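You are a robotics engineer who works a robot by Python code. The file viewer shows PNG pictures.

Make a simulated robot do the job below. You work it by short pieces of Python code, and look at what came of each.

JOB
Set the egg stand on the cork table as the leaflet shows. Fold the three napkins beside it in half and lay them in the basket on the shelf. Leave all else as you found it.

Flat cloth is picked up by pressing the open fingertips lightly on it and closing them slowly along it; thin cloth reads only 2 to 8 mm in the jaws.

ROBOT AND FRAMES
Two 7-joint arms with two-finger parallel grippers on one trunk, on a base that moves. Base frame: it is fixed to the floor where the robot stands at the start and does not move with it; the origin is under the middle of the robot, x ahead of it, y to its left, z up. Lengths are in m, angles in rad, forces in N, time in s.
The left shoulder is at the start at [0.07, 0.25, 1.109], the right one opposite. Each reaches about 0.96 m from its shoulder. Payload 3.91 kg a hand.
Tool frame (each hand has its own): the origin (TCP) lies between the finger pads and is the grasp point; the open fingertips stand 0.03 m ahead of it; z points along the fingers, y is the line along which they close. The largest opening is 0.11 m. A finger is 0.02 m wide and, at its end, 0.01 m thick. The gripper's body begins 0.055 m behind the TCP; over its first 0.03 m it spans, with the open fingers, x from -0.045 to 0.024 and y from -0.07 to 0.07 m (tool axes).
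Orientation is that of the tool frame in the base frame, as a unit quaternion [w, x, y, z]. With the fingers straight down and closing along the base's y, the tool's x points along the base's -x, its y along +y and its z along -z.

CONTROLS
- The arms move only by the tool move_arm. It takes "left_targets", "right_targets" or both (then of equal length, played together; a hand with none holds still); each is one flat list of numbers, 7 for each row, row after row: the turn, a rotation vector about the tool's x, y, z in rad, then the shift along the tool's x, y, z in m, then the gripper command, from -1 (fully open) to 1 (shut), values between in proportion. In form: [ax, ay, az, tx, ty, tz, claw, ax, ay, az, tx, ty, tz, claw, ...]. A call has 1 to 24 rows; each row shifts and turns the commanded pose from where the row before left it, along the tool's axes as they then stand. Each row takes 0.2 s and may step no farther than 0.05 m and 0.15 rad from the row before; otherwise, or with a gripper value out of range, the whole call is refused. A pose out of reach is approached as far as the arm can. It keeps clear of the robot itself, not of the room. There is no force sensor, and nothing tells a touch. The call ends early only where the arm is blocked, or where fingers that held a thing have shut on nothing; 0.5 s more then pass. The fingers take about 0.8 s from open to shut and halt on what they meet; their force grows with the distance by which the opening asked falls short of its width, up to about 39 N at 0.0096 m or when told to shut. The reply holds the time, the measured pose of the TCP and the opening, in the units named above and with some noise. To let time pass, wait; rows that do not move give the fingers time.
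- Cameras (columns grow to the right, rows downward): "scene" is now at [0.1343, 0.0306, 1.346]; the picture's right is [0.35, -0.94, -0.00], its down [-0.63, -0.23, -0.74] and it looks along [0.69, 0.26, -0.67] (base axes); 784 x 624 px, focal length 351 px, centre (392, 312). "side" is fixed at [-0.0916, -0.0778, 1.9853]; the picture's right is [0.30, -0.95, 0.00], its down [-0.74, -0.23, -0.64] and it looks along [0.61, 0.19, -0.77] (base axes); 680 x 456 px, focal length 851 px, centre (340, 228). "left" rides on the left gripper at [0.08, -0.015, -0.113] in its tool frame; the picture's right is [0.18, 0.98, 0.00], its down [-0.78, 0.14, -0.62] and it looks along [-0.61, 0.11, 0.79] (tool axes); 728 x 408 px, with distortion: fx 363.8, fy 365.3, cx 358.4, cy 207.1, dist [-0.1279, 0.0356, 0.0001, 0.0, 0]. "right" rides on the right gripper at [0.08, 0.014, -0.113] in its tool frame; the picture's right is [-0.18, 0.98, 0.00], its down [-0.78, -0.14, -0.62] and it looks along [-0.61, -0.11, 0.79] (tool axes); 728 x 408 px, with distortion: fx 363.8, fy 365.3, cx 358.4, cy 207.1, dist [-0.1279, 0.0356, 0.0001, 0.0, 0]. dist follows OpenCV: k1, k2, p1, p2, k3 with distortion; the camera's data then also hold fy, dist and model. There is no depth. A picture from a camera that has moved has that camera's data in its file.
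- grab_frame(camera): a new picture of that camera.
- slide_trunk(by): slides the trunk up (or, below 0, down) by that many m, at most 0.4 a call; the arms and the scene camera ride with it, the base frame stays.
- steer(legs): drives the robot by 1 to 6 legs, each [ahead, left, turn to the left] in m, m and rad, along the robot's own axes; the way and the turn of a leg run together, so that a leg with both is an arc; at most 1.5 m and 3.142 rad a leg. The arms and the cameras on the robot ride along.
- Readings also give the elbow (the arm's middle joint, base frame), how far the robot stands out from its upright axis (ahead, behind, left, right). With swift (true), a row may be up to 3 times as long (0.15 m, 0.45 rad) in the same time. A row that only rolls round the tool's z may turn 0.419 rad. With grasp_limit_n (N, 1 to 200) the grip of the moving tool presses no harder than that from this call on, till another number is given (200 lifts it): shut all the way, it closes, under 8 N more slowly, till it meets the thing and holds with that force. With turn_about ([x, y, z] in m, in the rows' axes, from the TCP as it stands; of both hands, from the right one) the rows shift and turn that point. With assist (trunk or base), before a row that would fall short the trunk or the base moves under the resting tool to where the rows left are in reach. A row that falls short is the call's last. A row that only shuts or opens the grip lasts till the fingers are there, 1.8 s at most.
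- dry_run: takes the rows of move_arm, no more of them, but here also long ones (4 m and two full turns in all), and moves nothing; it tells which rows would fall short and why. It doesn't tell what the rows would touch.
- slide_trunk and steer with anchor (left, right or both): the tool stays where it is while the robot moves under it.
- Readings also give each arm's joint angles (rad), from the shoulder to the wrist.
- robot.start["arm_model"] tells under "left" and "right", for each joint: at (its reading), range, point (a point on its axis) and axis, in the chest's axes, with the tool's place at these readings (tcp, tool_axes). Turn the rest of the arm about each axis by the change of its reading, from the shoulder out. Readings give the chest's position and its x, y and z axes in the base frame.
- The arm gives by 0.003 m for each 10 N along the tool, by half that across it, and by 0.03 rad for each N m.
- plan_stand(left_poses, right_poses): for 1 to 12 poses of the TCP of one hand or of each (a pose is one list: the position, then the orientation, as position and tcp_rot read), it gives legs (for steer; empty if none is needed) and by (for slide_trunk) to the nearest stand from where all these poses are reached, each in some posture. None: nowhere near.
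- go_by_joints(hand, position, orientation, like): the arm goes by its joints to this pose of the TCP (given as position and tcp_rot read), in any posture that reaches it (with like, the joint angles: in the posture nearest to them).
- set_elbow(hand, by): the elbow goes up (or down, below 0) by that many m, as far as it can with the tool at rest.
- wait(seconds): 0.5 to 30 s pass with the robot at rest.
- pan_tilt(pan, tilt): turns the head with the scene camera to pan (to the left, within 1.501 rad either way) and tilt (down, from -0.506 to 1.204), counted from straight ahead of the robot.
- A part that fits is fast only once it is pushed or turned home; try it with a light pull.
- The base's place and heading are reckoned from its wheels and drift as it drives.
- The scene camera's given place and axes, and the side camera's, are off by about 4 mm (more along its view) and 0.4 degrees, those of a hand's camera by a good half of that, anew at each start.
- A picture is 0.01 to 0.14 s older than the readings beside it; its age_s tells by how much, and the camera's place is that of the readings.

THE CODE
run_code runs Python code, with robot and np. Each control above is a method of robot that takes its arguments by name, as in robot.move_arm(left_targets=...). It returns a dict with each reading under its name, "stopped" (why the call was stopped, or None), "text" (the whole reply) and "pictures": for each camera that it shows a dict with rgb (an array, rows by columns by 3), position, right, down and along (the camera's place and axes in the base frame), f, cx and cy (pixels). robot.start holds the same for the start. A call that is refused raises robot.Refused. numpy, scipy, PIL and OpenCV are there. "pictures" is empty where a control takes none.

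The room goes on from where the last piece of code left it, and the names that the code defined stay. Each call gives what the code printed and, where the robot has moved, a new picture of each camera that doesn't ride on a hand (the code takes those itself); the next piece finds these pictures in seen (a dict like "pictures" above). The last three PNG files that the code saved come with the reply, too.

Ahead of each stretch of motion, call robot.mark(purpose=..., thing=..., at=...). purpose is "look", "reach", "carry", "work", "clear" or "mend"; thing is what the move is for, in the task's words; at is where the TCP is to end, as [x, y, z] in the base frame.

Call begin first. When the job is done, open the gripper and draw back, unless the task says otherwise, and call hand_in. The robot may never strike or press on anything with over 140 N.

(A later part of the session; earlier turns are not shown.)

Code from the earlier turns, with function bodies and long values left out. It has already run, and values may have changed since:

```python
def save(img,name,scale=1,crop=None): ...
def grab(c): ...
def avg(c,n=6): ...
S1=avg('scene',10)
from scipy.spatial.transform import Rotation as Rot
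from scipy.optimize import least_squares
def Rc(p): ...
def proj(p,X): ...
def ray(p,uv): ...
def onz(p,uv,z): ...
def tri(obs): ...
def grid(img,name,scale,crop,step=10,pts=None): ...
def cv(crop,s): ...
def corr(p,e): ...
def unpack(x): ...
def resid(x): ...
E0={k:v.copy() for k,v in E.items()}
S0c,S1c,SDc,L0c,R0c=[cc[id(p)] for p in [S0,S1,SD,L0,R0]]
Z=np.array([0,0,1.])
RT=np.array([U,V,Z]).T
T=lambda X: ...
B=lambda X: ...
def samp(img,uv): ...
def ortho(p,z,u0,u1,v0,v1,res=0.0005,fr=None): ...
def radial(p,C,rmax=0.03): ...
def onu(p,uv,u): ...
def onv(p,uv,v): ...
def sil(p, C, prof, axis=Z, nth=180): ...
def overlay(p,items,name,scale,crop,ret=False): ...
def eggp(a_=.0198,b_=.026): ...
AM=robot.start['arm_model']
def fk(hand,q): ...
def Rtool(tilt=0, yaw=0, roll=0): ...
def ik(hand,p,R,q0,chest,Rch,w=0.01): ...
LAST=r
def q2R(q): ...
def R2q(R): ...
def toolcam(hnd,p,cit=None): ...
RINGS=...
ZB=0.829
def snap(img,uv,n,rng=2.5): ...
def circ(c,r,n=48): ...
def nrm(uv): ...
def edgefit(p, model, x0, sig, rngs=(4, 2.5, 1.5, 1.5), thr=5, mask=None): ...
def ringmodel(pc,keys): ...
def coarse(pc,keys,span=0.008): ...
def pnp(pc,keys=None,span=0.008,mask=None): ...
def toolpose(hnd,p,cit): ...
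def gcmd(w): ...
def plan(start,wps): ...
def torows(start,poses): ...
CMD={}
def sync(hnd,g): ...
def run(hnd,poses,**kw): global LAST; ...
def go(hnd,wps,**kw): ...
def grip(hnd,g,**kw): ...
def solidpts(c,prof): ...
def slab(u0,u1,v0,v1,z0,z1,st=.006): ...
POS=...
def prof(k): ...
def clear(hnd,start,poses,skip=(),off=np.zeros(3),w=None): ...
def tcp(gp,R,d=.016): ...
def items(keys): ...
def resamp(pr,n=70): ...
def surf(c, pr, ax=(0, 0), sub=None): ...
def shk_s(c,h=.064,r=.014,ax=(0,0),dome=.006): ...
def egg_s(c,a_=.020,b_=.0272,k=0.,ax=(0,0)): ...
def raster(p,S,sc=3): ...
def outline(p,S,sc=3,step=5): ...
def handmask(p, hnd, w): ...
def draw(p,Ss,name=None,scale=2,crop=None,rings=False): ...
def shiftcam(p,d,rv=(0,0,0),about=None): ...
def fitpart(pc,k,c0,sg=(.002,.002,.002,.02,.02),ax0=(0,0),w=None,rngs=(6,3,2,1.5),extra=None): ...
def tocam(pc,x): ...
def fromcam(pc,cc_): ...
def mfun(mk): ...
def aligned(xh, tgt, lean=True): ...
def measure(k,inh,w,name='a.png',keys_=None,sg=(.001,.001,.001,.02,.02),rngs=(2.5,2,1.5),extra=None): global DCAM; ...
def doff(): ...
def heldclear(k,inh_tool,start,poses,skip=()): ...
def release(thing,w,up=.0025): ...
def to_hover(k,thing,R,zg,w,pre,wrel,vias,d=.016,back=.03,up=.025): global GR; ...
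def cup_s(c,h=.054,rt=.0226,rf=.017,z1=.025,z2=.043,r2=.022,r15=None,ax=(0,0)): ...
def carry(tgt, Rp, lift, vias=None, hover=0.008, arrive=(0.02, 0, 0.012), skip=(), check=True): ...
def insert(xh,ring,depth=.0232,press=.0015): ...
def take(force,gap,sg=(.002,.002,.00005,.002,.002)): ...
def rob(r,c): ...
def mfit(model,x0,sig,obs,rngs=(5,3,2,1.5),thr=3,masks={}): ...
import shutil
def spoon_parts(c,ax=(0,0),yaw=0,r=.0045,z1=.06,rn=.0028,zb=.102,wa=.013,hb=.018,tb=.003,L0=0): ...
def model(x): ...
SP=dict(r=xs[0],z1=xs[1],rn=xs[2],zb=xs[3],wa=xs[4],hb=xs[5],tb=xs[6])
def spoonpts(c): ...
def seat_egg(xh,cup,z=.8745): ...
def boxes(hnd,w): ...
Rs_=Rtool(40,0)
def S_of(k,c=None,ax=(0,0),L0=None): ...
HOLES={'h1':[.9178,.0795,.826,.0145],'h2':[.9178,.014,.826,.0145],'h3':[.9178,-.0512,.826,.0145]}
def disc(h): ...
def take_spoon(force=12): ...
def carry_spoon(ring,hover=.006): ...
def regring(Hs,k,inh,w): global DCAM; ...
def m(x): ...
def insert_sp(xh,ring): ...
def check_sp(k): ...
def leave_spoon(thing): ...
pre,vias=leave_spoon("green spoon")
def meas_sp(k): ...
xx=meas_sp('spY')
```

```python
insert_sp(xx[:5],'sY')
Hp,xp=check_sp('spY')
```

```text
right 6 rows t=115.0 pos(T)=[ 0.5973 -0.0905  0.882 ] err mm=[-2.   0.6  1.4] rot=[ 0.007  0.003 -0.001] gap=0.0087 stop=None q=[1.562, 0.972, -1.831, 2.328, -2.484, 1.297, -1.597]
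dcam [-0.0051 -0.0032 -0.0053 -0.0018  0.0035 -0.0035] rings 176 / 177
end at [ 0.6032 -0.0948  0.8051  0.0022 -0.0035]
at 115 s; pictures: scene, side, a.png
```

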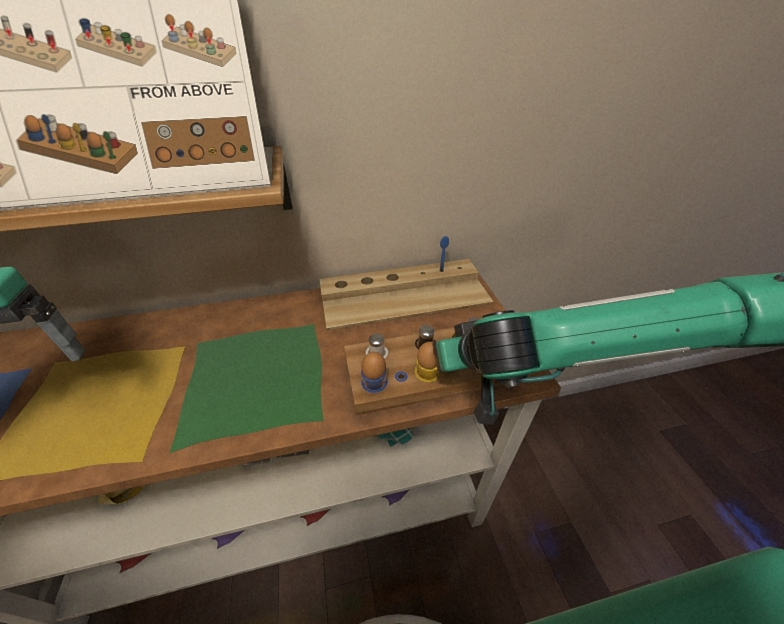

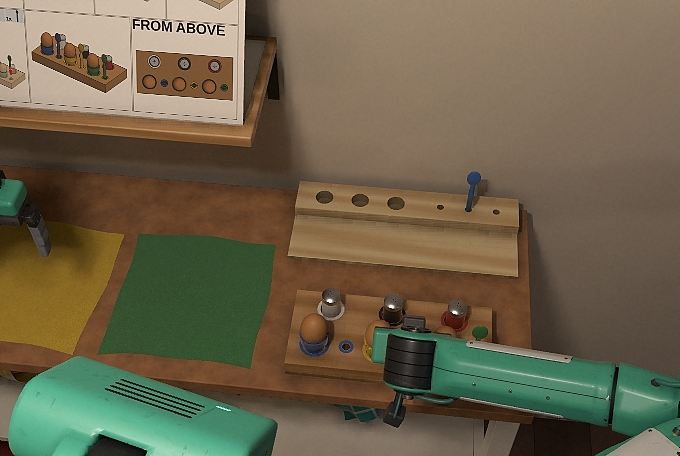

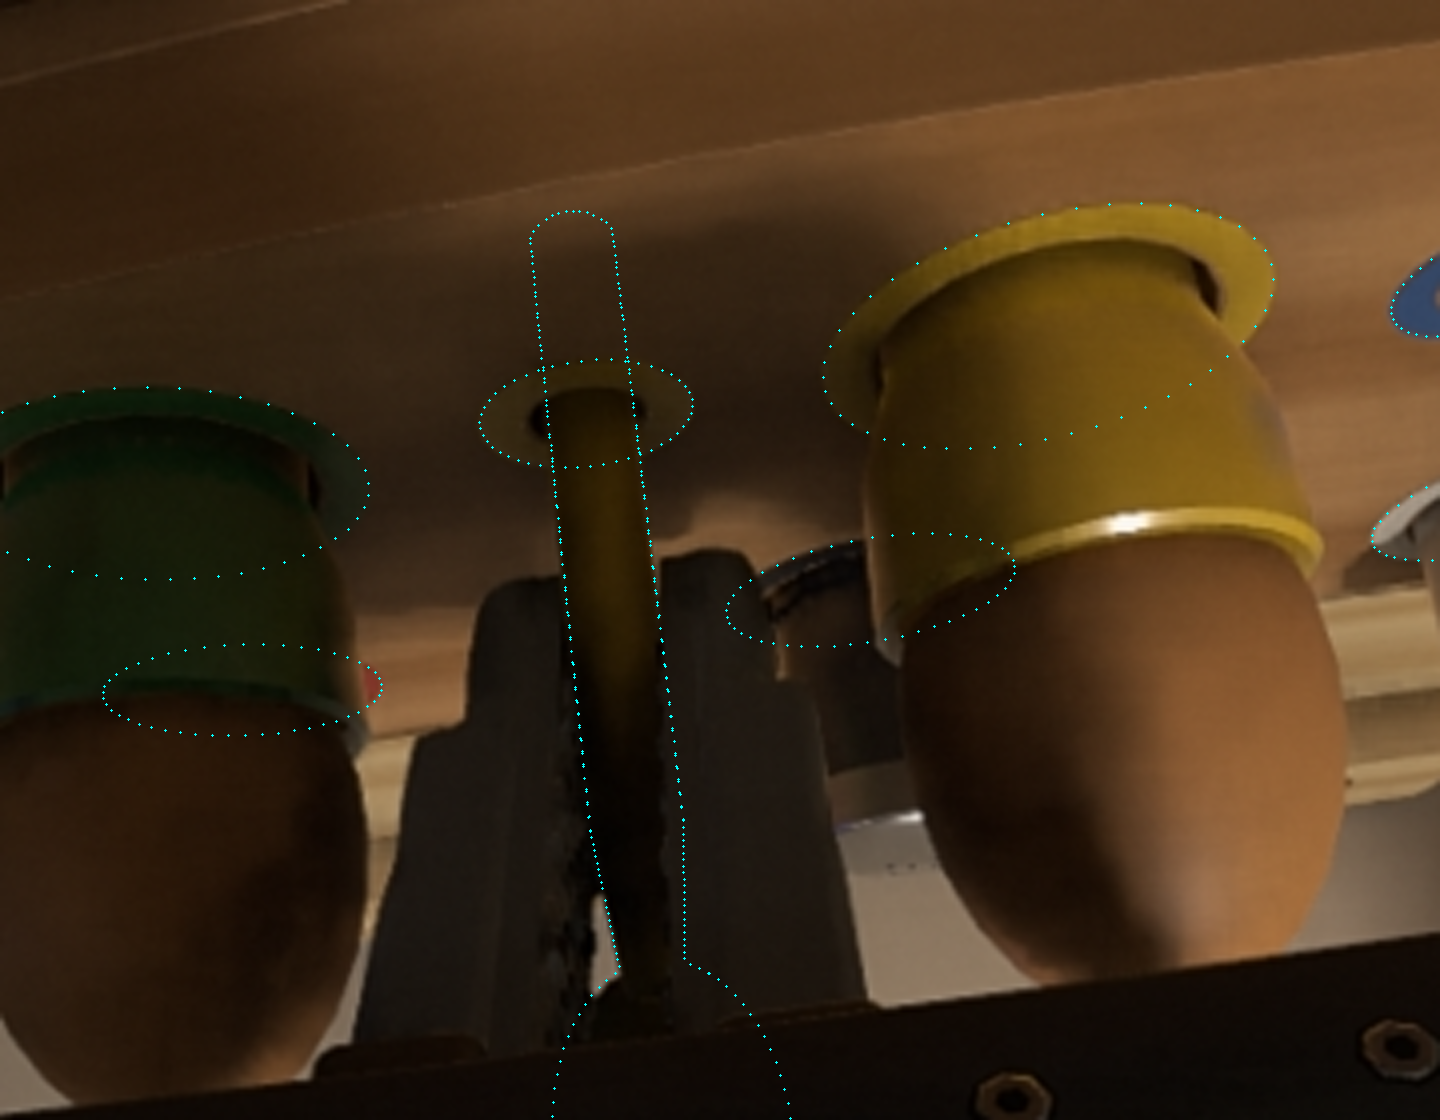

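```python
pre,vias=leave_spoon("yellow spoon"); POS['spY']=[.6032,-.095,.8055]
HOLES['hY']=[.9181,-.2325,HOLES['h1'][2],.0062]
OFF=B([-.0058,-.005,-.005]); DTRAY=np.array([-.0038,-.0048,-.0057,-.0015,-.0012,-.0037])
to_hover('spB',"blue spoon",Rs_,.862,.024,pre,.018,vias+[dict(p=B([.80,-.165,.975]),g=gcmd(.024),r=.04)],d=.018,back=.045,up=.0)
shutil.copy('a.png','c.png')
take_spoon()
OFF=B([-.0062,-.003,-.0048])
carry_spoon('sB',hover=.006)
DCAM=np.array([-.0042,-.0018,-.0053,-.0025,.001,-.0045])
xx=meas_sp('spB'); print(RINGS['sB'])
```

```text
right 2 rows t=115.8 pos(T)=[ 0.5973 -0.091   0.8822] err mm=[-2.   0.1  0.8] rot=[0.004 0.    0.002] gap=0.0179 stop=None q=[1.562, 0.974, -1.831, 2.33, -2.487, 1.299, -1.599]
14 {'board': 17.7, 'cupG': 8.4, 'cupY': 9.4, 'egg2': 6.3, 'egg3': 5.6, 'spB': 11.8, 'spY': 2.9}
right 14 rows t=119.4 pos(T)=[ 0.8815 -0.1773  0.9166] err mm=[-1.8 -0.2  1.3] rot=[-0.004 -0.001  0.004] gap=0.0238 stop=None q=[1.588, 0.74, -1.719, 1.381, -2.04, 0.908, -2.304]
dtray [-0.004  -0.0046 -0.0057 -0.0017 -0.0016 -0.0029  0.      0.     -0.     -0.    ] off [-0.0056 -0.0067 -0.005 ] {'spB': (187, 182), 'hG': (33, 33), 'hY': (31, 31), 'h3': (87, 87)}
4 {'rack': 17.8, 'spB': 6.8}
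right 4 rows t=120.7 pos(T)=[ 0.91   -0.1749  0.8824] err mm=[-2.   0.5  1.6] rot=[-0.004 -0.003  0.002] gap=0.0238 stop=None q=[1.532, 0.665, -1.721, 1.237, -2.032, 0.84, -2.349]
right 1 rows t=122.0 pos(T)=[ 0.91   -0.1756  0.8816] err mm=[-2.  -0.2  0.8] rot=[0.001 0.001 0.003] gap=0.0087 stop=None q=[1.531, 0.665, -1.719, 1.234, -2.023, 0.838, -2.356]
cam [-0.0002 -0.0001  0.     -0.0007  0.     -0.0004] at grasp [ 0.918  -0.1825  0.805   0.0007  0.0084] was [ 0.918  -0.1821  0.805 ] {('H', 'spB'): (46, 45), ('H', 'hG'): (39, 39), ('H', 'hY'): (36, 36), ('H', 'h3'): (108, 108)}
ref in tool [ 0.036  -0.0002  0.0616]
16 {'cupY': 19.3, 'cupB': 18.9, 'egg1': 14.5, 'egg2': 15.1} held {'cupY': 23.3, 'cupB': 22.9, 'egg1': 23.8, 'egg2': 24.3}
right 16 rows t=125.6 pos(T)=[0.5956 0.009  0.9119] err mm=[-2.   0.3  1.7] rot=[-0.001  0.001  0.   ] gap=0.0087 stop=None q=[1.634, 0.67, -1.801, 2.281, -2.363, 1.459, -1.426]
dcam [-0.0043 -0.0015 -0.0054 -0.0036  0.0009 -0.0049] rings 148 / 149
pred [0.6033 0.0051 0.8353 0.0018 0.0103]
[ 0.6033  0.0052  0.8353  0.0018  0.0092 -0.0006] {('H', 's'): (117, 106)}
(0.6034, 0.0055, 0.0118)
at 126 s; pictures: scene, side, c.png, b.png, a.png
```

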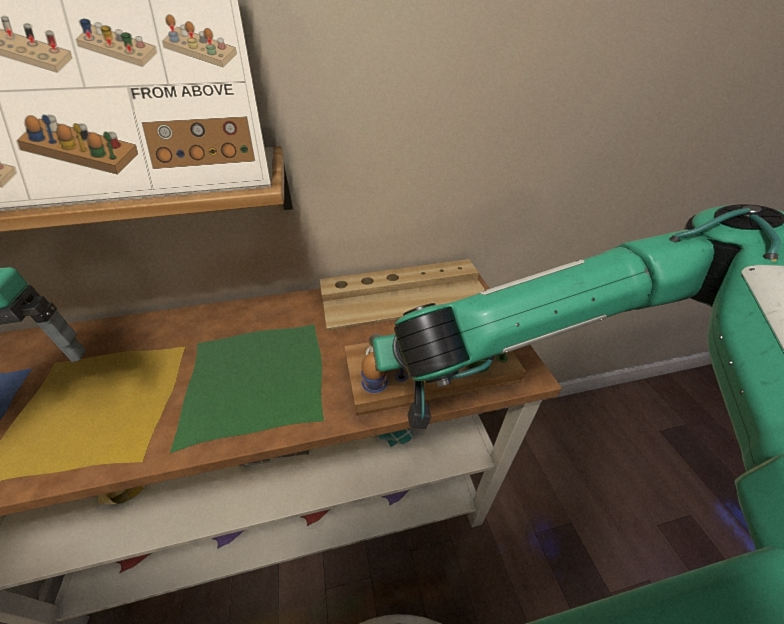

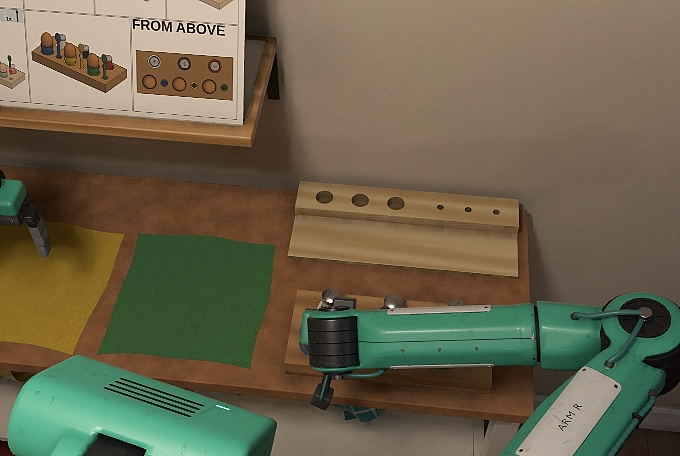

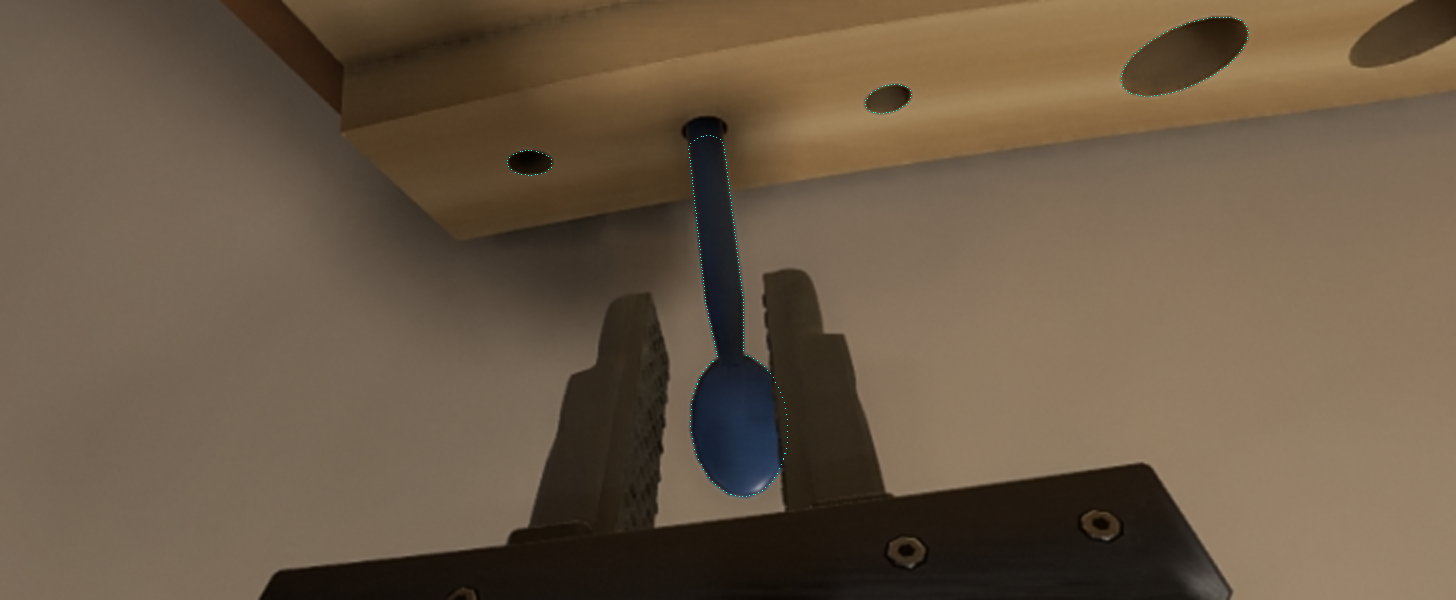

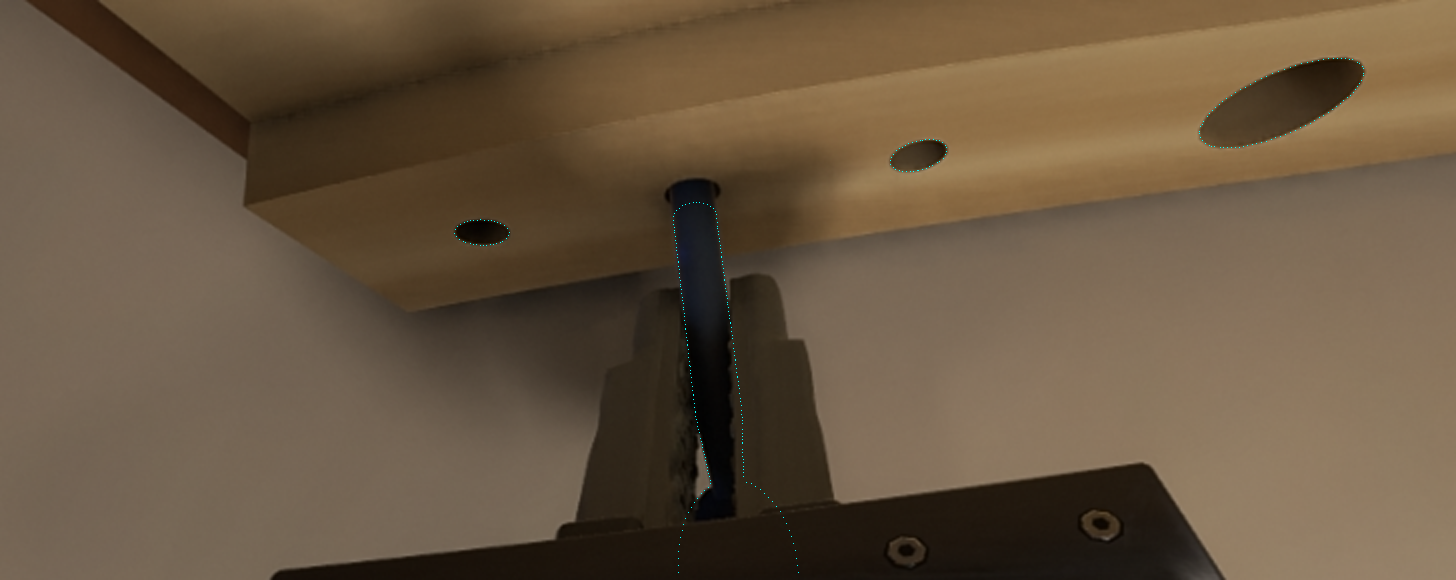

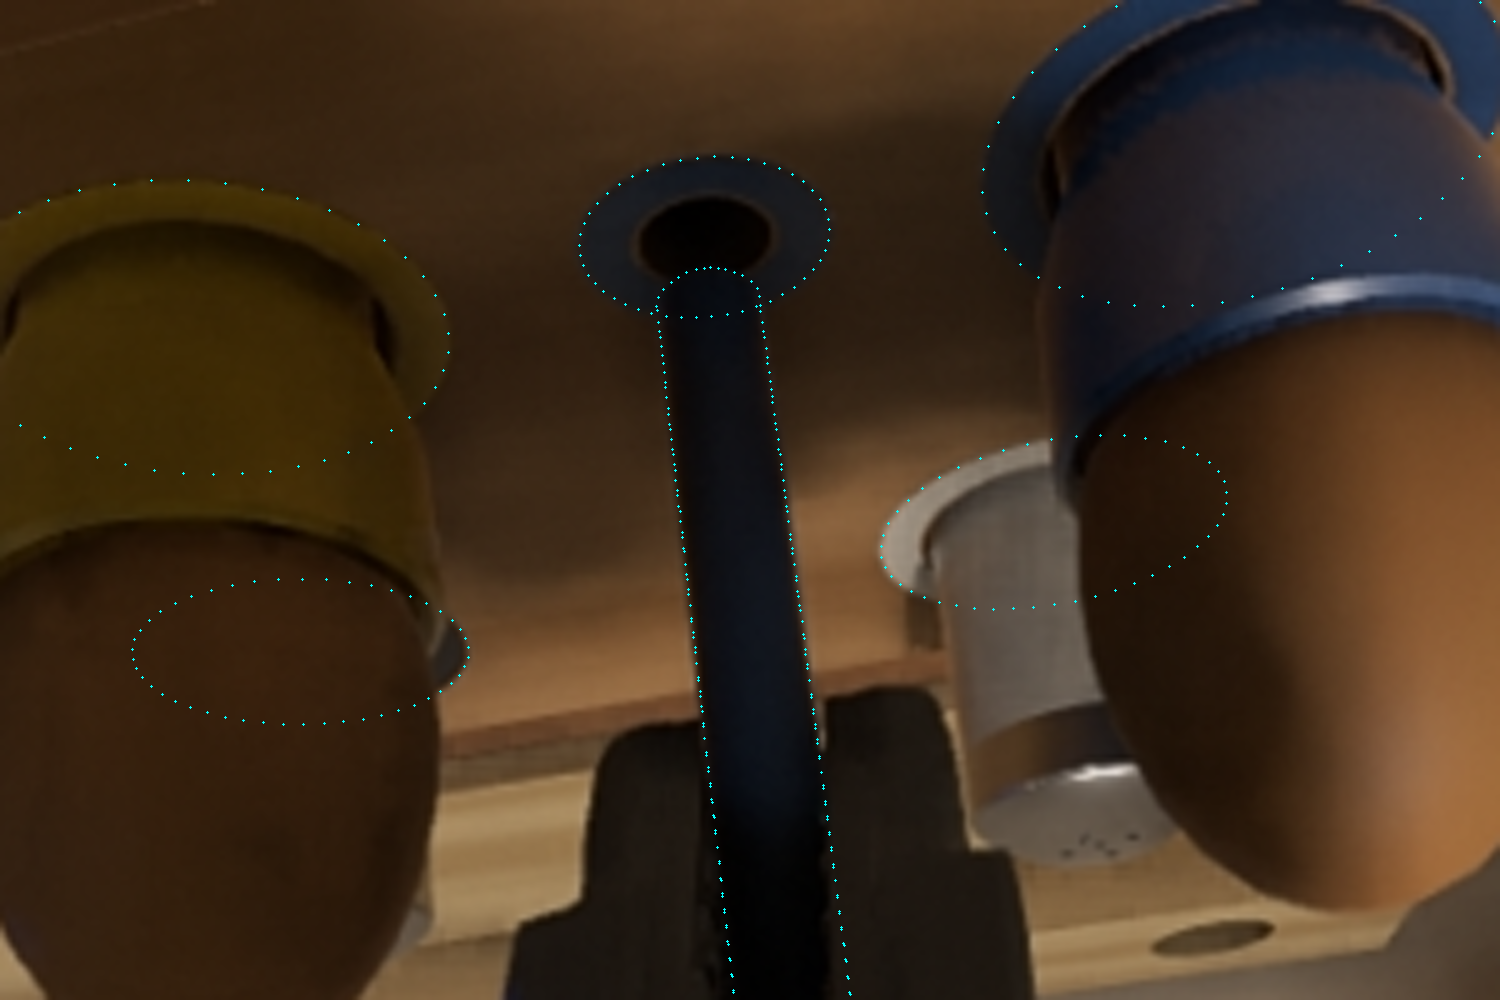

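```python
insert_sp(xx[:5],'sB')
Hp,xp=check_sp('spB')
print(LAST['text'])
```

```text
right 6 rows t=127.0 pos(T)=[0.5957 0.0087 0.8823] err mm=[-1.9  0.5  2.6] rot=[-0.002  0.002  0.001] gap=0.0087 stop=None q=[1.578, 0.667, -1.836, 2.267, -2.445, 1.435, -1.403]
dcam [-0.0042 -0.0017 -0.0056 -0.0036  0.0018 -0.0053] rings 134 / 142
end at [0.6033 0.005  0.8053 0.0014 0.0024]
time_s: 127.0
left_position: [0.5049, 0.6281, 1.0207]
left_tcp_rot: [0.003, -0.093, 0.996, -0.004]
left_finger_gap: 0.11
left_joint angles: [1.869, 1.166, -1.672, 1.838, 1.73, -1.696, 0.675]
left_elbow: [0.1671, 0.7831, 1.1599]
right_position: [0.5834, 0.1205, 0.8823]
right_tcp_rot: [0.34, -0.088, 0.936, 0.036]
right_finger_gap: 0.0087
right_joint angles: [1.578, 0.667, -1.836, 2.267, -2.445, 1.435, -1.403]
right_elbow: [0.524, -0.2622, 1.107]
right joints allow a turn about the tool's z of: [5.061, -2.094]
trunk travel left (down, up): [-0.544, 0.396]
robot x, y, heading: [0.0502, 0.1441, 0.189]
stands out: [0.6, 0.29, 0.68, 0.56]
chest position: [0.0489, 0.1407, 1.1095]
chest axes: [[0.9828, 0.1844, -0.0035], [-0.1844, 0.9828, -0.0008], [0.0033, 0.0015, 1.0]]
head pan, tilt: [-0.22, 0.721]
at 127 s; pictures: scene, side, a.png
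```

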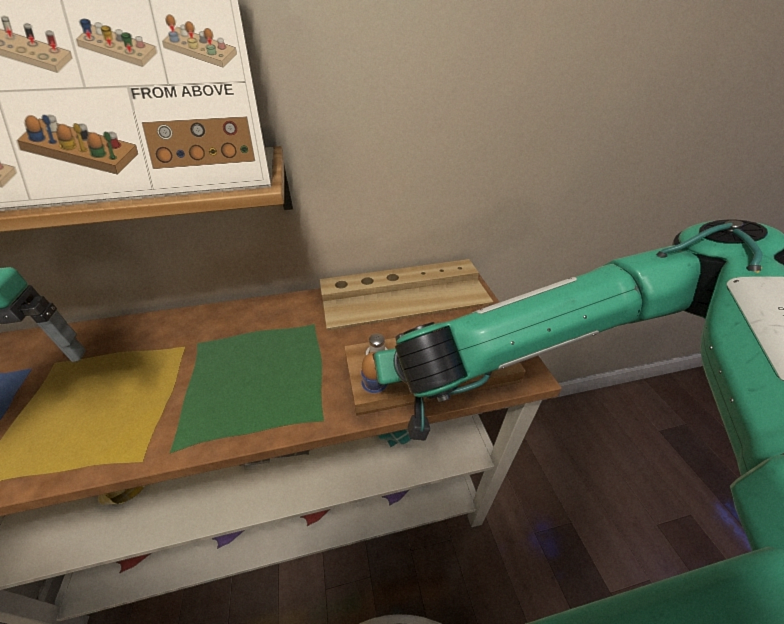

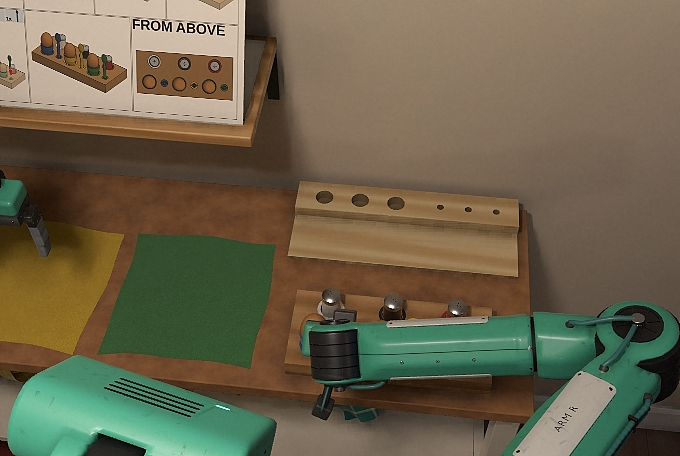

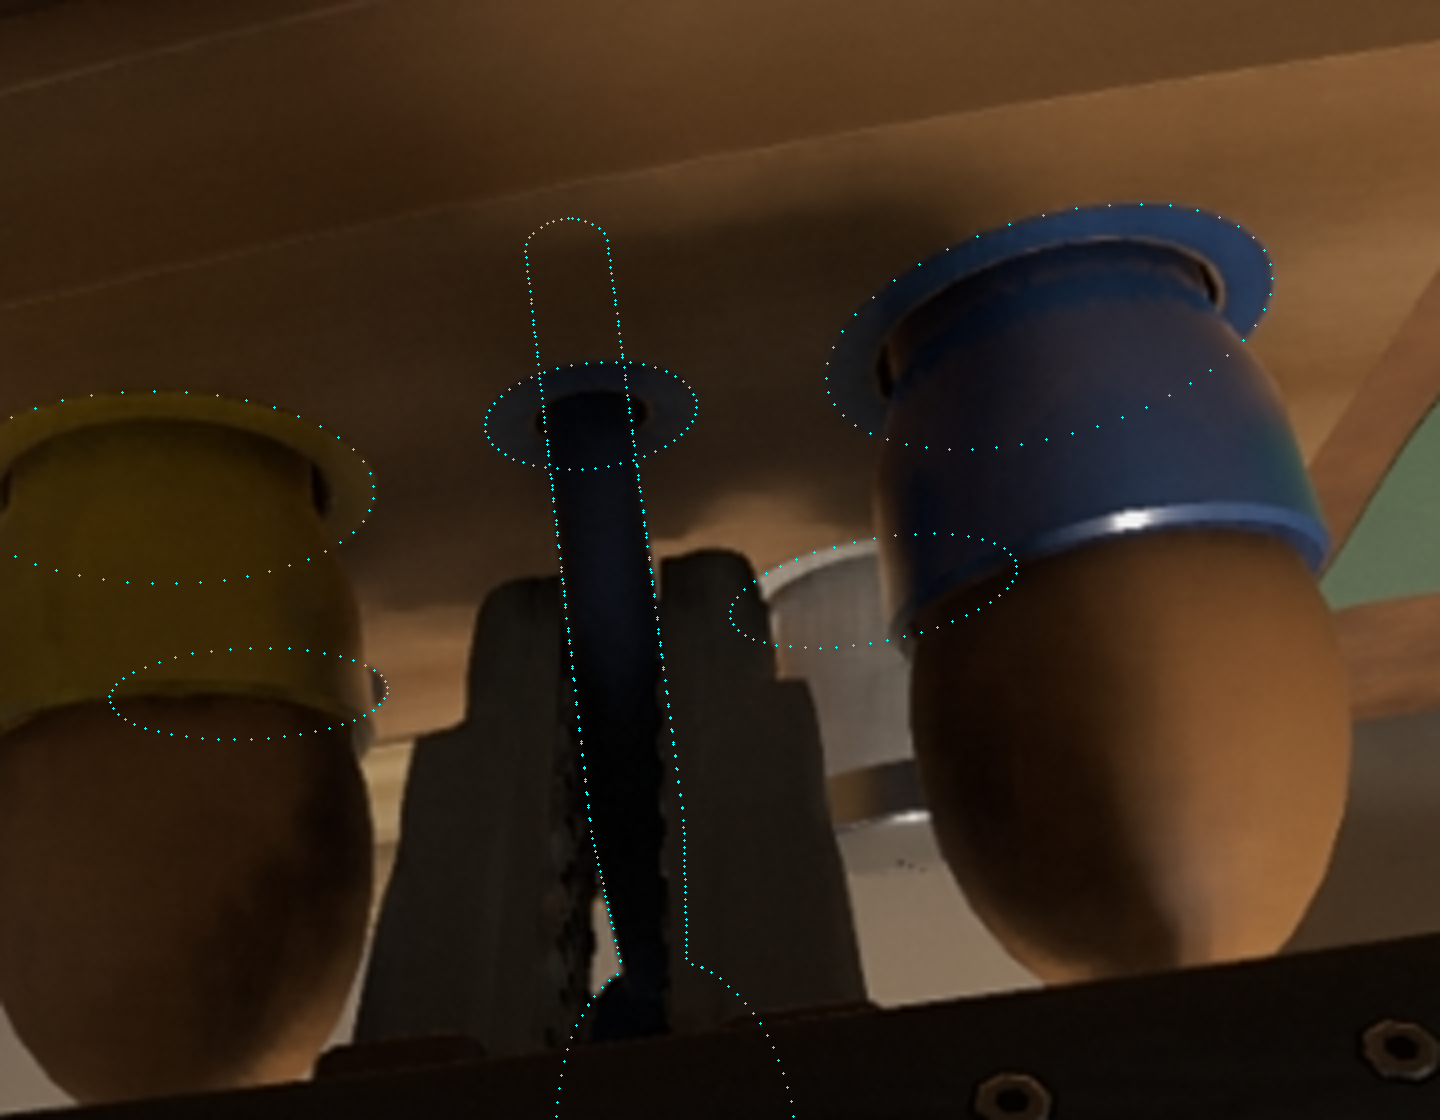

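```python
tr=onv(S1c,(487.3,191.7),.172); print('leaflet top right',tr)
print('leaflet top left',onu(S1c,(317,194),tr[0]),'bottom left',onu(S1c,(286.5,310),.760))
for nm,uv in {'frame R edge':(61,170),'frame L edge':(31,170),'frame low':(160,520),'handle rose':(33,378),'handle plate top':(30,352)}.items(): print(nm,onv(S1c,uv,1.045))
print('lever',onv(S1c,(2,397),.99),onv(S1c,(44,384),.99))
print('corner S0',onu(S0c,(22,85),.972),onu(S0c,(112,232),.972))
Sn=avg('scene',5); Snc=corr(Sn,E0['scene']); grid(Sn,'a.png',4,(250,500,560,624))
for z in(.15,.25,.35): print('base arc',z,T(onz(Snc,(400,617),z))-T([.0502,.1441,0]),T(onz(S0c,(400,607),z)))
grid(S1,'b.png',3,(0,230,330,624))
Ln=avg('left',4); save(Ln,'c.png',2)
```

```text
leaflet top right [0.9033 0.172  1.4046]
leaflet top left [0.9033 0.5906 1.4053] bottom left [0.76   0.5955 1.1416]
frame R edge [0.5926 1.045  1.4558]
frame L edge [0.5412 1.045  1.452 ]
frame low [0.6079 1.045  0.4468]
handle rose [0.4414 1.045  1.0183]
handle plate top [0.4503 1.045  1.077 ]
lever [0.374  0.99   1.0212] [0.4381 0.99   1.0176]
corner S0 [0.972  1.0497 1.1858] [0.972  1.0456 0.7906]
base arc 0.15 [ 0.2853 -0.0733  0.15  ] [0.3025 0.0182 0.15  ]
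base arc 0.25 [ 0.2727 -0.0688  0.25  ] [0.2887 0.0174 0.25  ]
base arc 0.35 [ 0.26   -0.0642  0.35  ] [0.275  0.0166 0.35  ]
at 127 s; pictures: a.png, b.png, c.png
```

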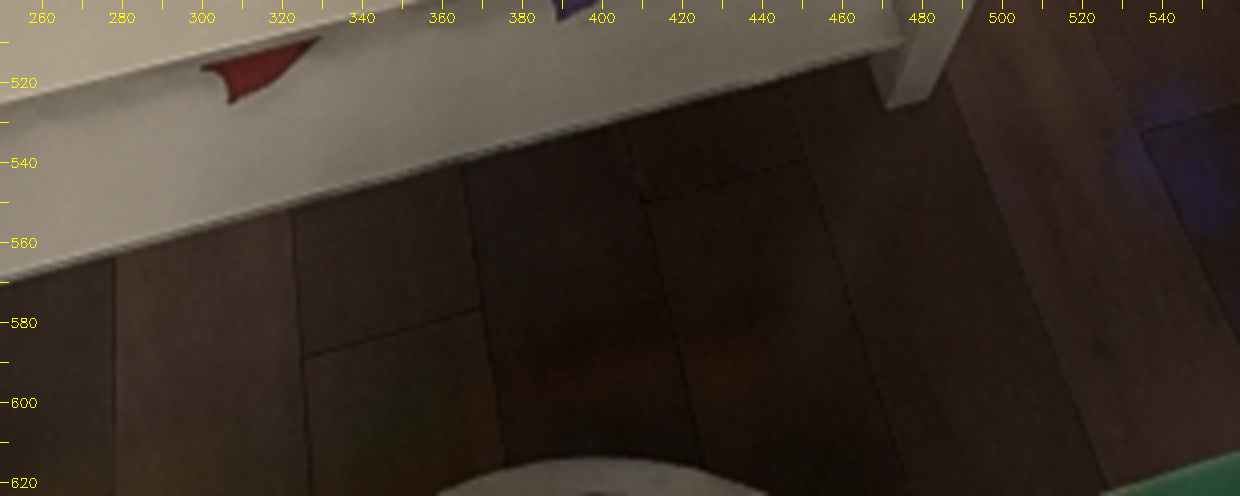

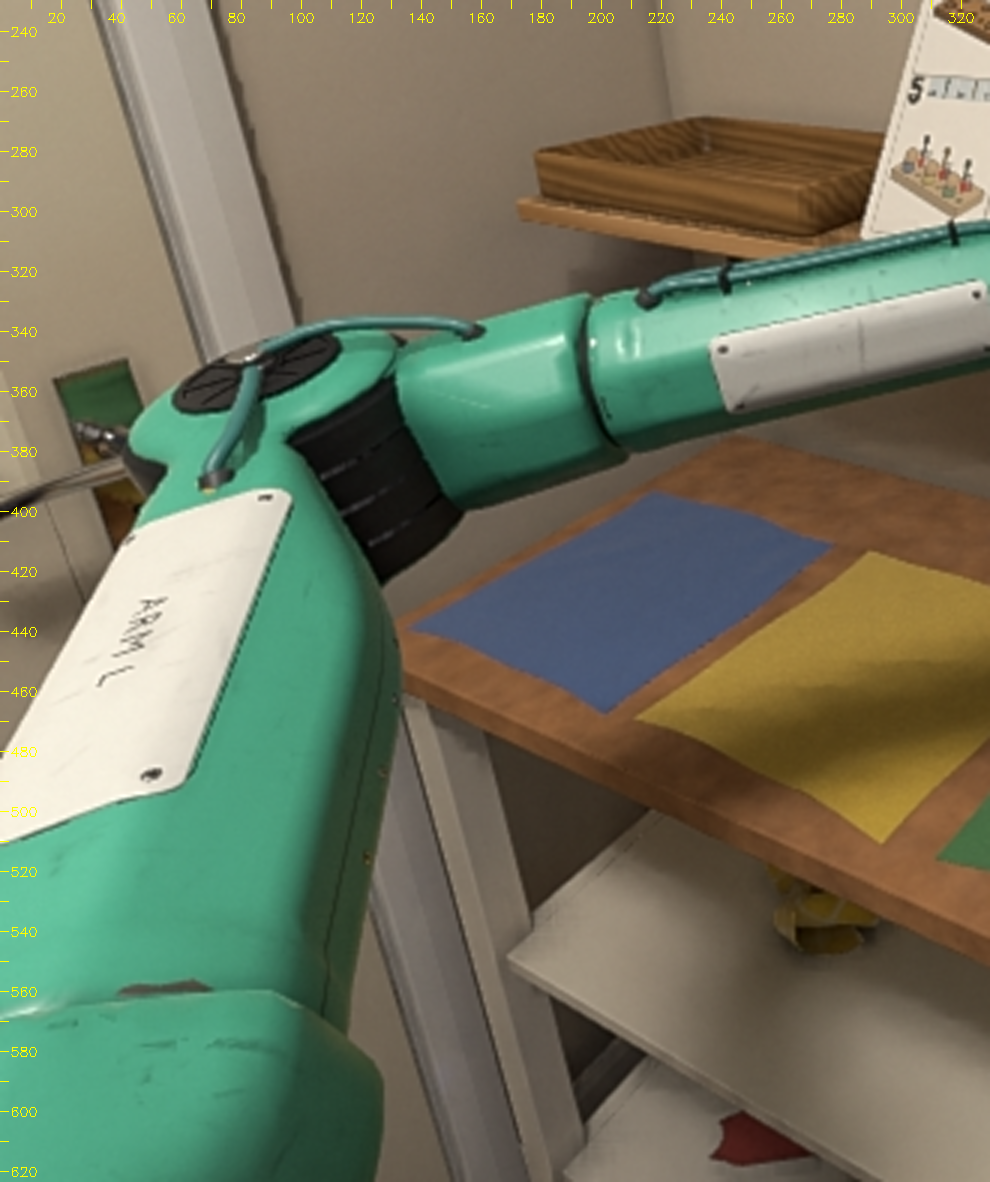

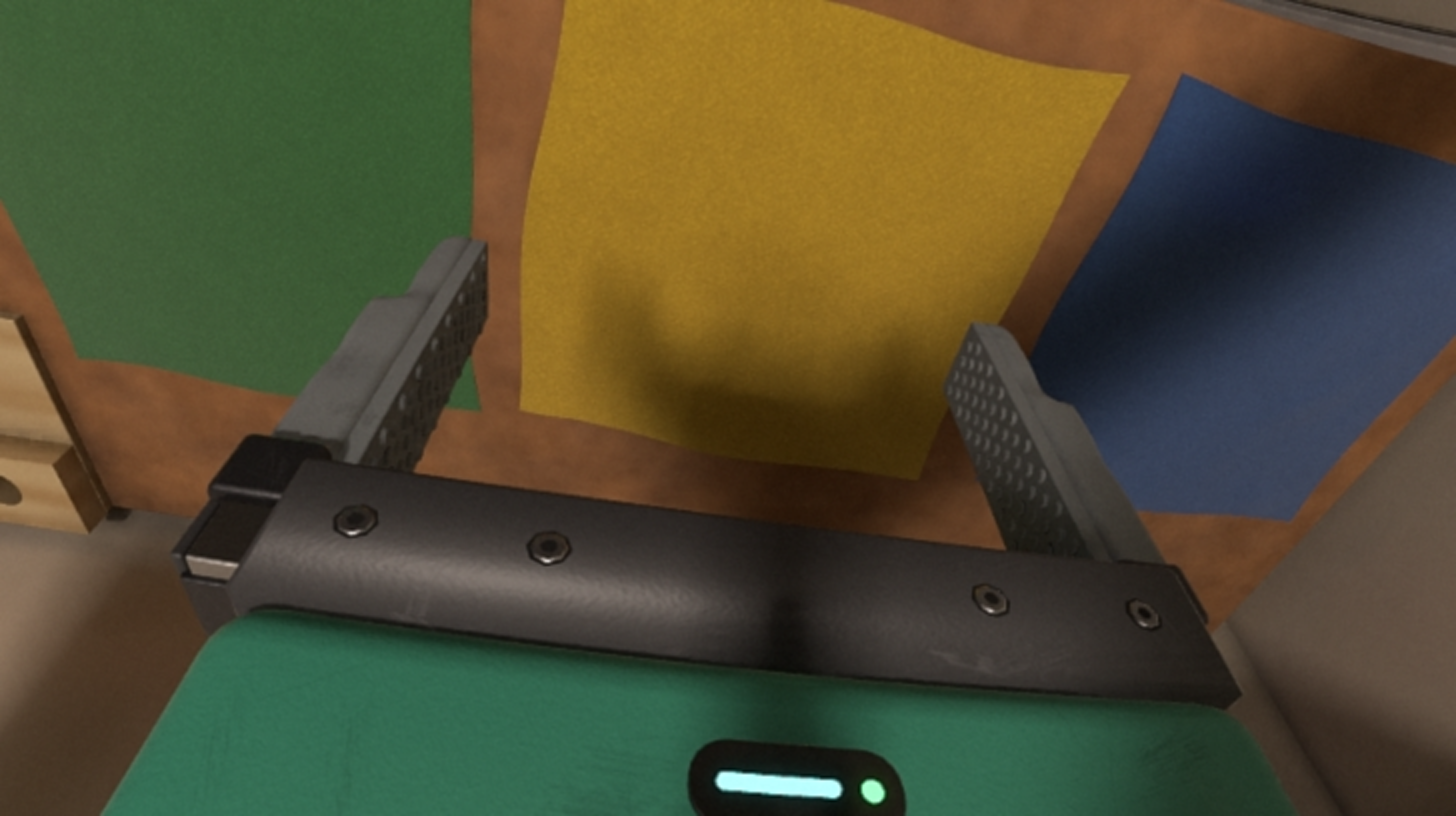

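```python
def jac(hand,q):
    p,R,pts=fk(hand,q); m=AM[hand]; Rr=np.eye(3); J=np.zeros((6,7))
    for i in range(7):
        ax=np.array(m['axis'][i]); ax=ax/np.linalg.norm(ax); a_=Rr@ax
        J[:3,i]=np.cross(a_,p-pts[i]); J[3:,i]=a_; Rr=Rr@Rot.from_rotvec(ax*(q[i]-m['at'][i])).as_matrix()
    return p,R,pts,J
def track(hand,q,p,R,chest,Rch,it=6):
    pl=Rch.T@(p-chest); Rl=Rch.T@R; rg=np.array(AM[hand]['range']); q=q.copy()
    for _ in range(it):
        pp,RR,pts,J=jac(hand,q); e=np.r_[pl-pp,Rot.from_matrix(Rl@RR.T).as_rotvec()]
        if np.abs(e).max()<2e-4: break
        W=np.ones(7); dq=J.T@np.linalg.solve(J@J.T+1e-5*np.eye(6),e)
        bad=((q+dq<rg[:,0]+.03)|(q+dq>rg[:,1]-.03))
        if bad.any():
            J2=J*(~bad); dq=J2.T@np.linalg.solve(J2@J2.T+1e-4*np.eye(6),e)
        q=np.clip(q+dq*min(1,.3/np.abs(dq).max()),rg[:,0]+.02,rg[:,1]-.02)
    pp,RR,pts=fk(hand,q)
    return q,np.linalg.norm(pl-pp)+.2*np.linalg.norm(Rot.from_matrix(Rl@RR.T).as_rotvec()),pts@Rch.T+chest
def Rn(tilt=0,lean=0,yaw=0):
    # fingers down, closing along the table's depth, camera on the left; tilt>0 points the fingers at the back wall
    return RT@Rot.from_euler('z',yaw,degrees=True).as_matrix()@Rot.from_euler('y',-tilt,degrees=True).as_matrix()@Rot.from_euler('x',lean,degrees=True).as_matrix()@RT.T@Rtool(0,-90)
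print(T(Rn(30).T),T(Rn(0,10).T))
TIP=.033
def seg(a_,b_,n=8): return np.linspace(a_,b_,n)
def armpts(pts):
    P=np.vstack([seg(pts[1],pts[3]),seg(pts[3],pts[5])]); r=np.r_[np.linspace(.07,.07,8),np.linspace(.07,.055,8)]; return T(P),r
def boxd(P,lo,hi): return np.linalg.norm(np.maximum(np.maximum(np.array(lo)-P,P-np.array(hi)),0),axis=1)
def envd(P,r):
    d={'Lwall':1.045-P[:,1],'frame':boxd(P,(.53,1.02,0),(.61,1.1,2.1)),'handle':boxd(P,(.29,.975,.99),(.46,1.1,1.05)),'back':.972-P[:,0],'shelf':boxd(P,(.742,.16,1.12),(.97,.985,1.138)),'stand':boxd(P,(.56,-.23,.79),(.71,.1,.926)),'table':boxd(P,(.535,-.3,.76),(.96,1.,.795))}
    d['leaf']=np.min([boxd(P,(.76+.143*t,.172,1.14+.265*t),(.765+.143*t,.595,1.145+.265*t)) for t in np.linspace(0,1,14)],0)
    return {k:float((v-r).min()) for k,v in d.items()}
def cyc(uc,vc,s=.095):
    K=[((uc-.06,vc,.90),0),((uc,vc,.84),0),((uc,vc,.797),0),((uc-.03,vc,.85),0),((.62,vc,.96),10),((.64,(vc+.806)/2,1.18),25),((.70,.806,1.335),35),((.90,.806,1.335),35),((.925,.806,1.28),35),((.82,.806,1.16),35),((.76,.806,1.24),35),((.62,.78,1.22),25),((.62,.7,1.0),5)]
    return K
def dense(K,st=.035):
    out=[]
    for (a_,ta),(b_,tb) in zip(K[:-1],K[1:]):
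        n=max(1,int(np.linalg.norm(np.subtract(a_,b_))/st))
        out+=[(np.array(a_)+(np.subtract(b_,a_))*t,ta+(tb-ta)*t) for t in np.arange(1,n+1)/n]
    return out
def simstand(bu,bv,psi,zs,qL,qR,verbose=False):
    chest=B([bu,bv,zs]); Rch=RT@Rot.from_euler('z',psi,degrees=True).as_matrix(); q={'left':qL.copy(),'right':qR.copy()}
    K=[((.62,.4,1.0),0)]+cyc(.69,.28)+cyc(.69,.567)+cyc(.69,.82); worst={}; err={'left':0,'right':0}; lim={'left':9,'right':9}; aa=9
    for i,(c_,t_) in enumerate(dense(K)):
        R=Rn(t_); Ps={}
        for hnd,sg_ in(('left',1),('right',-1)):
            p=B(c_+[0,sg_*.095,0])-R[:,2]*TIP; q[hnd],e_,pts=track(hnd,q[hnd],p,R,chest,Rch,it=40 if i==0 else 5)
            err[hnd]=max(err[hnd],e_); rg=np.array(AM[hnd]['range']); lim[hnd]=min(lim[hnd],np.minimum(q[hnd]-rg[:,0],rg[:,1]-q[hnd]).min())
            Ps[hnd]=armpts(pts)
            for k,v in envd(*Ps[hnd]).items(): worst[hnd[0]+k]=min(worst.get(hnd[0]+k,9),v)
            if verbose and i%4==0: print(hnd[0],np.round(c_,2),np.round(q[hnd],2),np.round(T(pts[3]),2),round(e_,3))
        aa=min(aa,(np.linalg.norm(Ps['left'][0][:,None]-Ps['right'][0][None],axis=2)-Ps['left'][1][:,None]-Ps['right'][1][None]).min())
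    return {k:round(v,3) for k,v in worst.items() if v<.07},{k:round(float(v),3) for k,v in err.items()},{k:round(float(v),2) for k,v in lim.items()},round(float(aa),3)
qL0=np.array([1.6,.6,-1.66,1.5,1.7,-1.6,-1.0]); qR0=np.array([1.55,.5,-1.7,1.7,-1.6,1.6,-.3])
for bu,bv,psi,zs in[(.2,.40,20,1.25),(.2,.40,30,1.25),(.2,.45,15,1.25),(.2,.35,25,1.25),(.2,.40,10,1.25),(.2,.45,30,1.25)]:
    print((bu,bv,psi,zs),*simstand(bu,bv,psi,zs,qL0,qR0))
```

```text
[[-0.     1.    -0.   ]
 [ 0.866  0.     0.5  ]
 [ 0.5   -0.    -0.866]] [[-0.      0.9848  0.1736]
 [ 1.      0.      0.    ]
 [-0.      0.1736 -0.9848]]
(0.2, 0.4, 20, 1.25) {'lLwall': -0.079, 'lframe': -0.004, 'lhandle': 0.007, 'lshelf': 0.022, 'lleaf': 0.049, 'rback': 0.06, 'rshelf': -0.059, 'rstand': -0.003, 'rleaf': -0.04} {'left': 0.0, 'right': 0.246} {'left': 0.22, 'right': 0.03} 0.055
(0.2, 0.4, 30, 1.25) {'lLwall': -0.065, 'lframe': 0.01, 'lhandle': -0.008, 'lshelf': 0.022, 'lleaf': 0.049, 'rback': 0.022, 'rshelf': -0.068, 'rstand': -0.029, 'rleaf': -0.064} {'left': 0.0, 'right': 0.287} {'left': 0.04, 'right': 0.02} 0.053
(0.2, 0.45, 15, 1.25) {'lLwall': -0.13, 'lframe': -0.036, 'lhandle': 0.015, 'lshelf': 0.022, 'lleaf': 0.048, 'rback': 0.065, 'rshelf': -0.061, 'rstand': 0.017, 'rleaf': -0.04} {'left': 0.0, 'right': 0.236} {'left': 0.2, 'right': 0.03} 0.067
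(0.2, 0.35, 25, 1.25) {'lLwall': -0.026, 'lframe': 0.023, 'lhandle': 0.012, 'lshelf': 0.022, 'lleaf': 0.049, 'rback': 0.061, 'rshelf': -0.064, 'rstand': -0.009, 'rleaf': -0.054} {'left': 0.0, 'right': 0.253} {'left': 0.24, 'right': 0.03} 0.053
(0.2, 0.4, 10, 1.25) {'lLwall': -0.082, 'lframe': -0.016, 'lhandle': 0.021, 'lshelf': 0.019, 'lleaf': 0.046, 'rshelf': -0.022, 'rstand': 0.066, 'rleaf': -0.005} {'left': 0.0, 'right': 0.041} {'left': 0.2, 'right': 0.03} 0.069
(0.2, 0.45, 30, 1.25) {'lLwall': -0.087, 'lframe': -0.001, 'lhandle': -0.07, 'lshelf': 0.022, 'lleaf': 0.055, 'rback': 0.008, 'rshelf': -0.07, 'rstand': -0.004, 'rleaf': -0.063} {'left': 0.108, 'right': 0.294} {'left': 0.03, 'right': 0.02} 0.053
at 127 s; pictures: none, as the robot has not moved
```

```python
import time
def swivel(pts,hand):
    s,e,w=pts[1],pts[3],pts[5]; a_=(w-s)/np.linalg.norm(w-s); dn=-Z-(-Z@a_)*a_; dn/=np.linalg.norm(dn); out=np.cross(a_,dn)*(1 if hand=='left' else -1)
    return np.degrees(np.arctan2((e-s)@out,(e-s)@dn))   # 0 = hanging, 90 = out to the side
def iks(hand,p,R,sw,chest,Rch,q0):
    pl=Rch.T@(p-chest); Rl=Rch.T@R; rg=np.array(AM[hand]['range'])
    def f(q):
        pp,RR,pts=fk(hand,q); return np.r_[(pp-pl),0.2*Rot.from_matrix(RR@Rl.T).as_rotvec(),.0005*(swivel(pts,hand)-sw)]
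    s=least_squares(f,np.clip(q0,rg[:,0]+.03,rg[:,1]-.03),bounds=(rg[:,0]+.02,rg[:,1]-.02),max_nfev=60); return s.x,np.linalg.norm(s.fun)
print('swivel now',[swivel(fk(h_,np.array(LAST[h_+'_joint angles']))[2],h_) for h_ in('left','right')])
def cyc(uc,vc,tb=40):
    return [((uc-.06,vc,.90),0),((uc,vc,.797),0),((uc-.03,vc,.85),0),((.64,vc,.96),15),((.66,(vc+.806)/2,1.16),tb),((.71,.806,1.335),tb),((.90,.806,1.335),tb),((.925,.806,1.28),tb),((.82,.806,1.16),tb),((.76,.806,1.23),tb),((.66,.80,1.2),tb-5),((.63,.78,1.0),10)]
def simarm(hnd,bu,bv,psi,zs,sw,K,verbose=False,st=.06):
    chest=B([bu,bv,zs]); Rch=RT@Rot.from_euler('z',psi,degrees=True).as_matrix(); sg_=1 if hnd=='left' else -1; worst={}; err=0; lim=np.full(7,9.); rg=np.array(AM[hnd]['range'])
    D=dense(K,st); c_,t_=K[0]; R=Rn(t_)
    q,e_=iks(hnd,B(np.array(c_)+[0,sg_*.095,0])-R[:,2]*TIP,R,sw,chest,Rch,np.array([.8,.2,-.5,1.5,1.,-1.2,-1.0]) if hnd=='left' else np.array([.8,.1,-.6,1.2,-1.,1.2,-.3])); err=e_
    for i,(c_,t_) in enumerate(D):
        R=Rn(t_); q,e_,pts=track(hnd,q,B(c_+[0,sg_*.095,0])-R[:,2]*TIP,R,chest,Rch,it=5); err=max(err,e_); lim=np.minimum(lim,np.minimum(q-rg[:,0],rg[:,1]-q))
        P,r=armpts(pts)
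        for k,v in envd(P[:-1],r[:-1]).items(): worst[k]=min(worst.get(k,9),v)
        if verbose and i%2==0: print(hnd[0],np.round(c_,2),np.round(q,2),np.round(T(pts[3]),2),round(swivel(pts,hnd)),round(e_,3))
    return {k:round(v,3) for k,v in worst.items() if v<.06},round(float(err),3),(int(lim.argmin())+1,round(float(lim.min()),2))
K=cyc(.69,.567)+cyc(.69,.82)
t0=time.time()
for st_ in[(.15,.55,15,1.40),(.15,.50,20,1.40),(.18,.55,15,1.48),(.18,.5,25,1.45),(.15,.60,10,1.40)]:
    print(st_)
    for hnd,sws in(('left',(5,25)),('right',(30,55))):
        for sw in sws: print('   ',hnd,sw,*simarm(hnd,*st_,sw,K))
print(time.time()-t0)
```

```text
swivel now [np.float64(88.684814917659), np.float64(97.75505570399368)]
(0.15, 0.55, 15, 1.4)
    left 5 {'Lwall': -0.103, 'frame': -0.033, 'handle': -0.042} 0.0 (6, 0.04)
    left 25 {'Lwall': -0.111, 'frame': -0.037, 'handle': -0.042} 0.0 (6, 0.06)
    right 30 {'shelf': 0.039} 0.0 (6, 0.04)
    right 55 {'shelf': 0.039} 0.0 (6, 0.04)
(0.15, 0.5, 20, 1.4)
    left 5 {'Lwall': -0.025, 'frame': 0.014, 'handle': -0.025} 0.0 (6, 0.05)
    left 25 {'Lwall': -0.041, 'frame': 0.007, 'handle': -0.023} 0.0 (6, 0.08)
    right 30 {'shelf': 0.036, 'leaf': 0.059} 0.0 (6, 0.04)
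    right 55 {'shelf': 0.037, 'leaf': 0.059} 0.0 (6, 0.04)
(0.18, 0.55, 15, 1.48)
    left 5 {'Lwall': -0.088, 'frame': -0.03, 'handle': 0.002} 0.0 (6, 0.09)
    left 25 {'Lwall': -0.108, 'frame': -0.038, 'handle': 0.002} 0.0 (6, 0.18)
    right 30 {'shelf': 0.034, 'leaf': 0.06} 0.0 (6, 0.05)
    right 55 {'shelf': 0.035} 0.0 (6, 0.05)
(0.18, 0.5, 25, 1.45)
    left 5 {'Lwall': -0.019, 'frame': 0.016, 'handle': 0.012} 0.0 (6, 0.09)
    left 25 {'Lwall': -0.043, 'frame': 0.007, 'handle': 0.011} 0.0 (6, 0.19)
    right 30 {'shelf': 0.015, 'leaf': 0.036} 0.0 (6, 0.05)
    right 55 {'shelf': 0.015, 'leaf': 0.035} 0.0 (6, 0.04)
(0.15, 0.6, 10, 1.4)
    left 5 {'Lwall': -0.169, 'frame': -0.068, 'handle': -0.046} 0.0 (6, 0.05)
    left 25 {'Lwall': -0.173, 'frame': -0.068, 'handle': -0.049} 0.0 (6, 0.06)
    right 30 {'shelf': 0.041} 0.0 (6, 0.05)
    right 55 {'shelf': 0.042} 0.0 (6, 0.04)
2.270390748977661
at 127 s; pictures: none, as the robot has not moved
```

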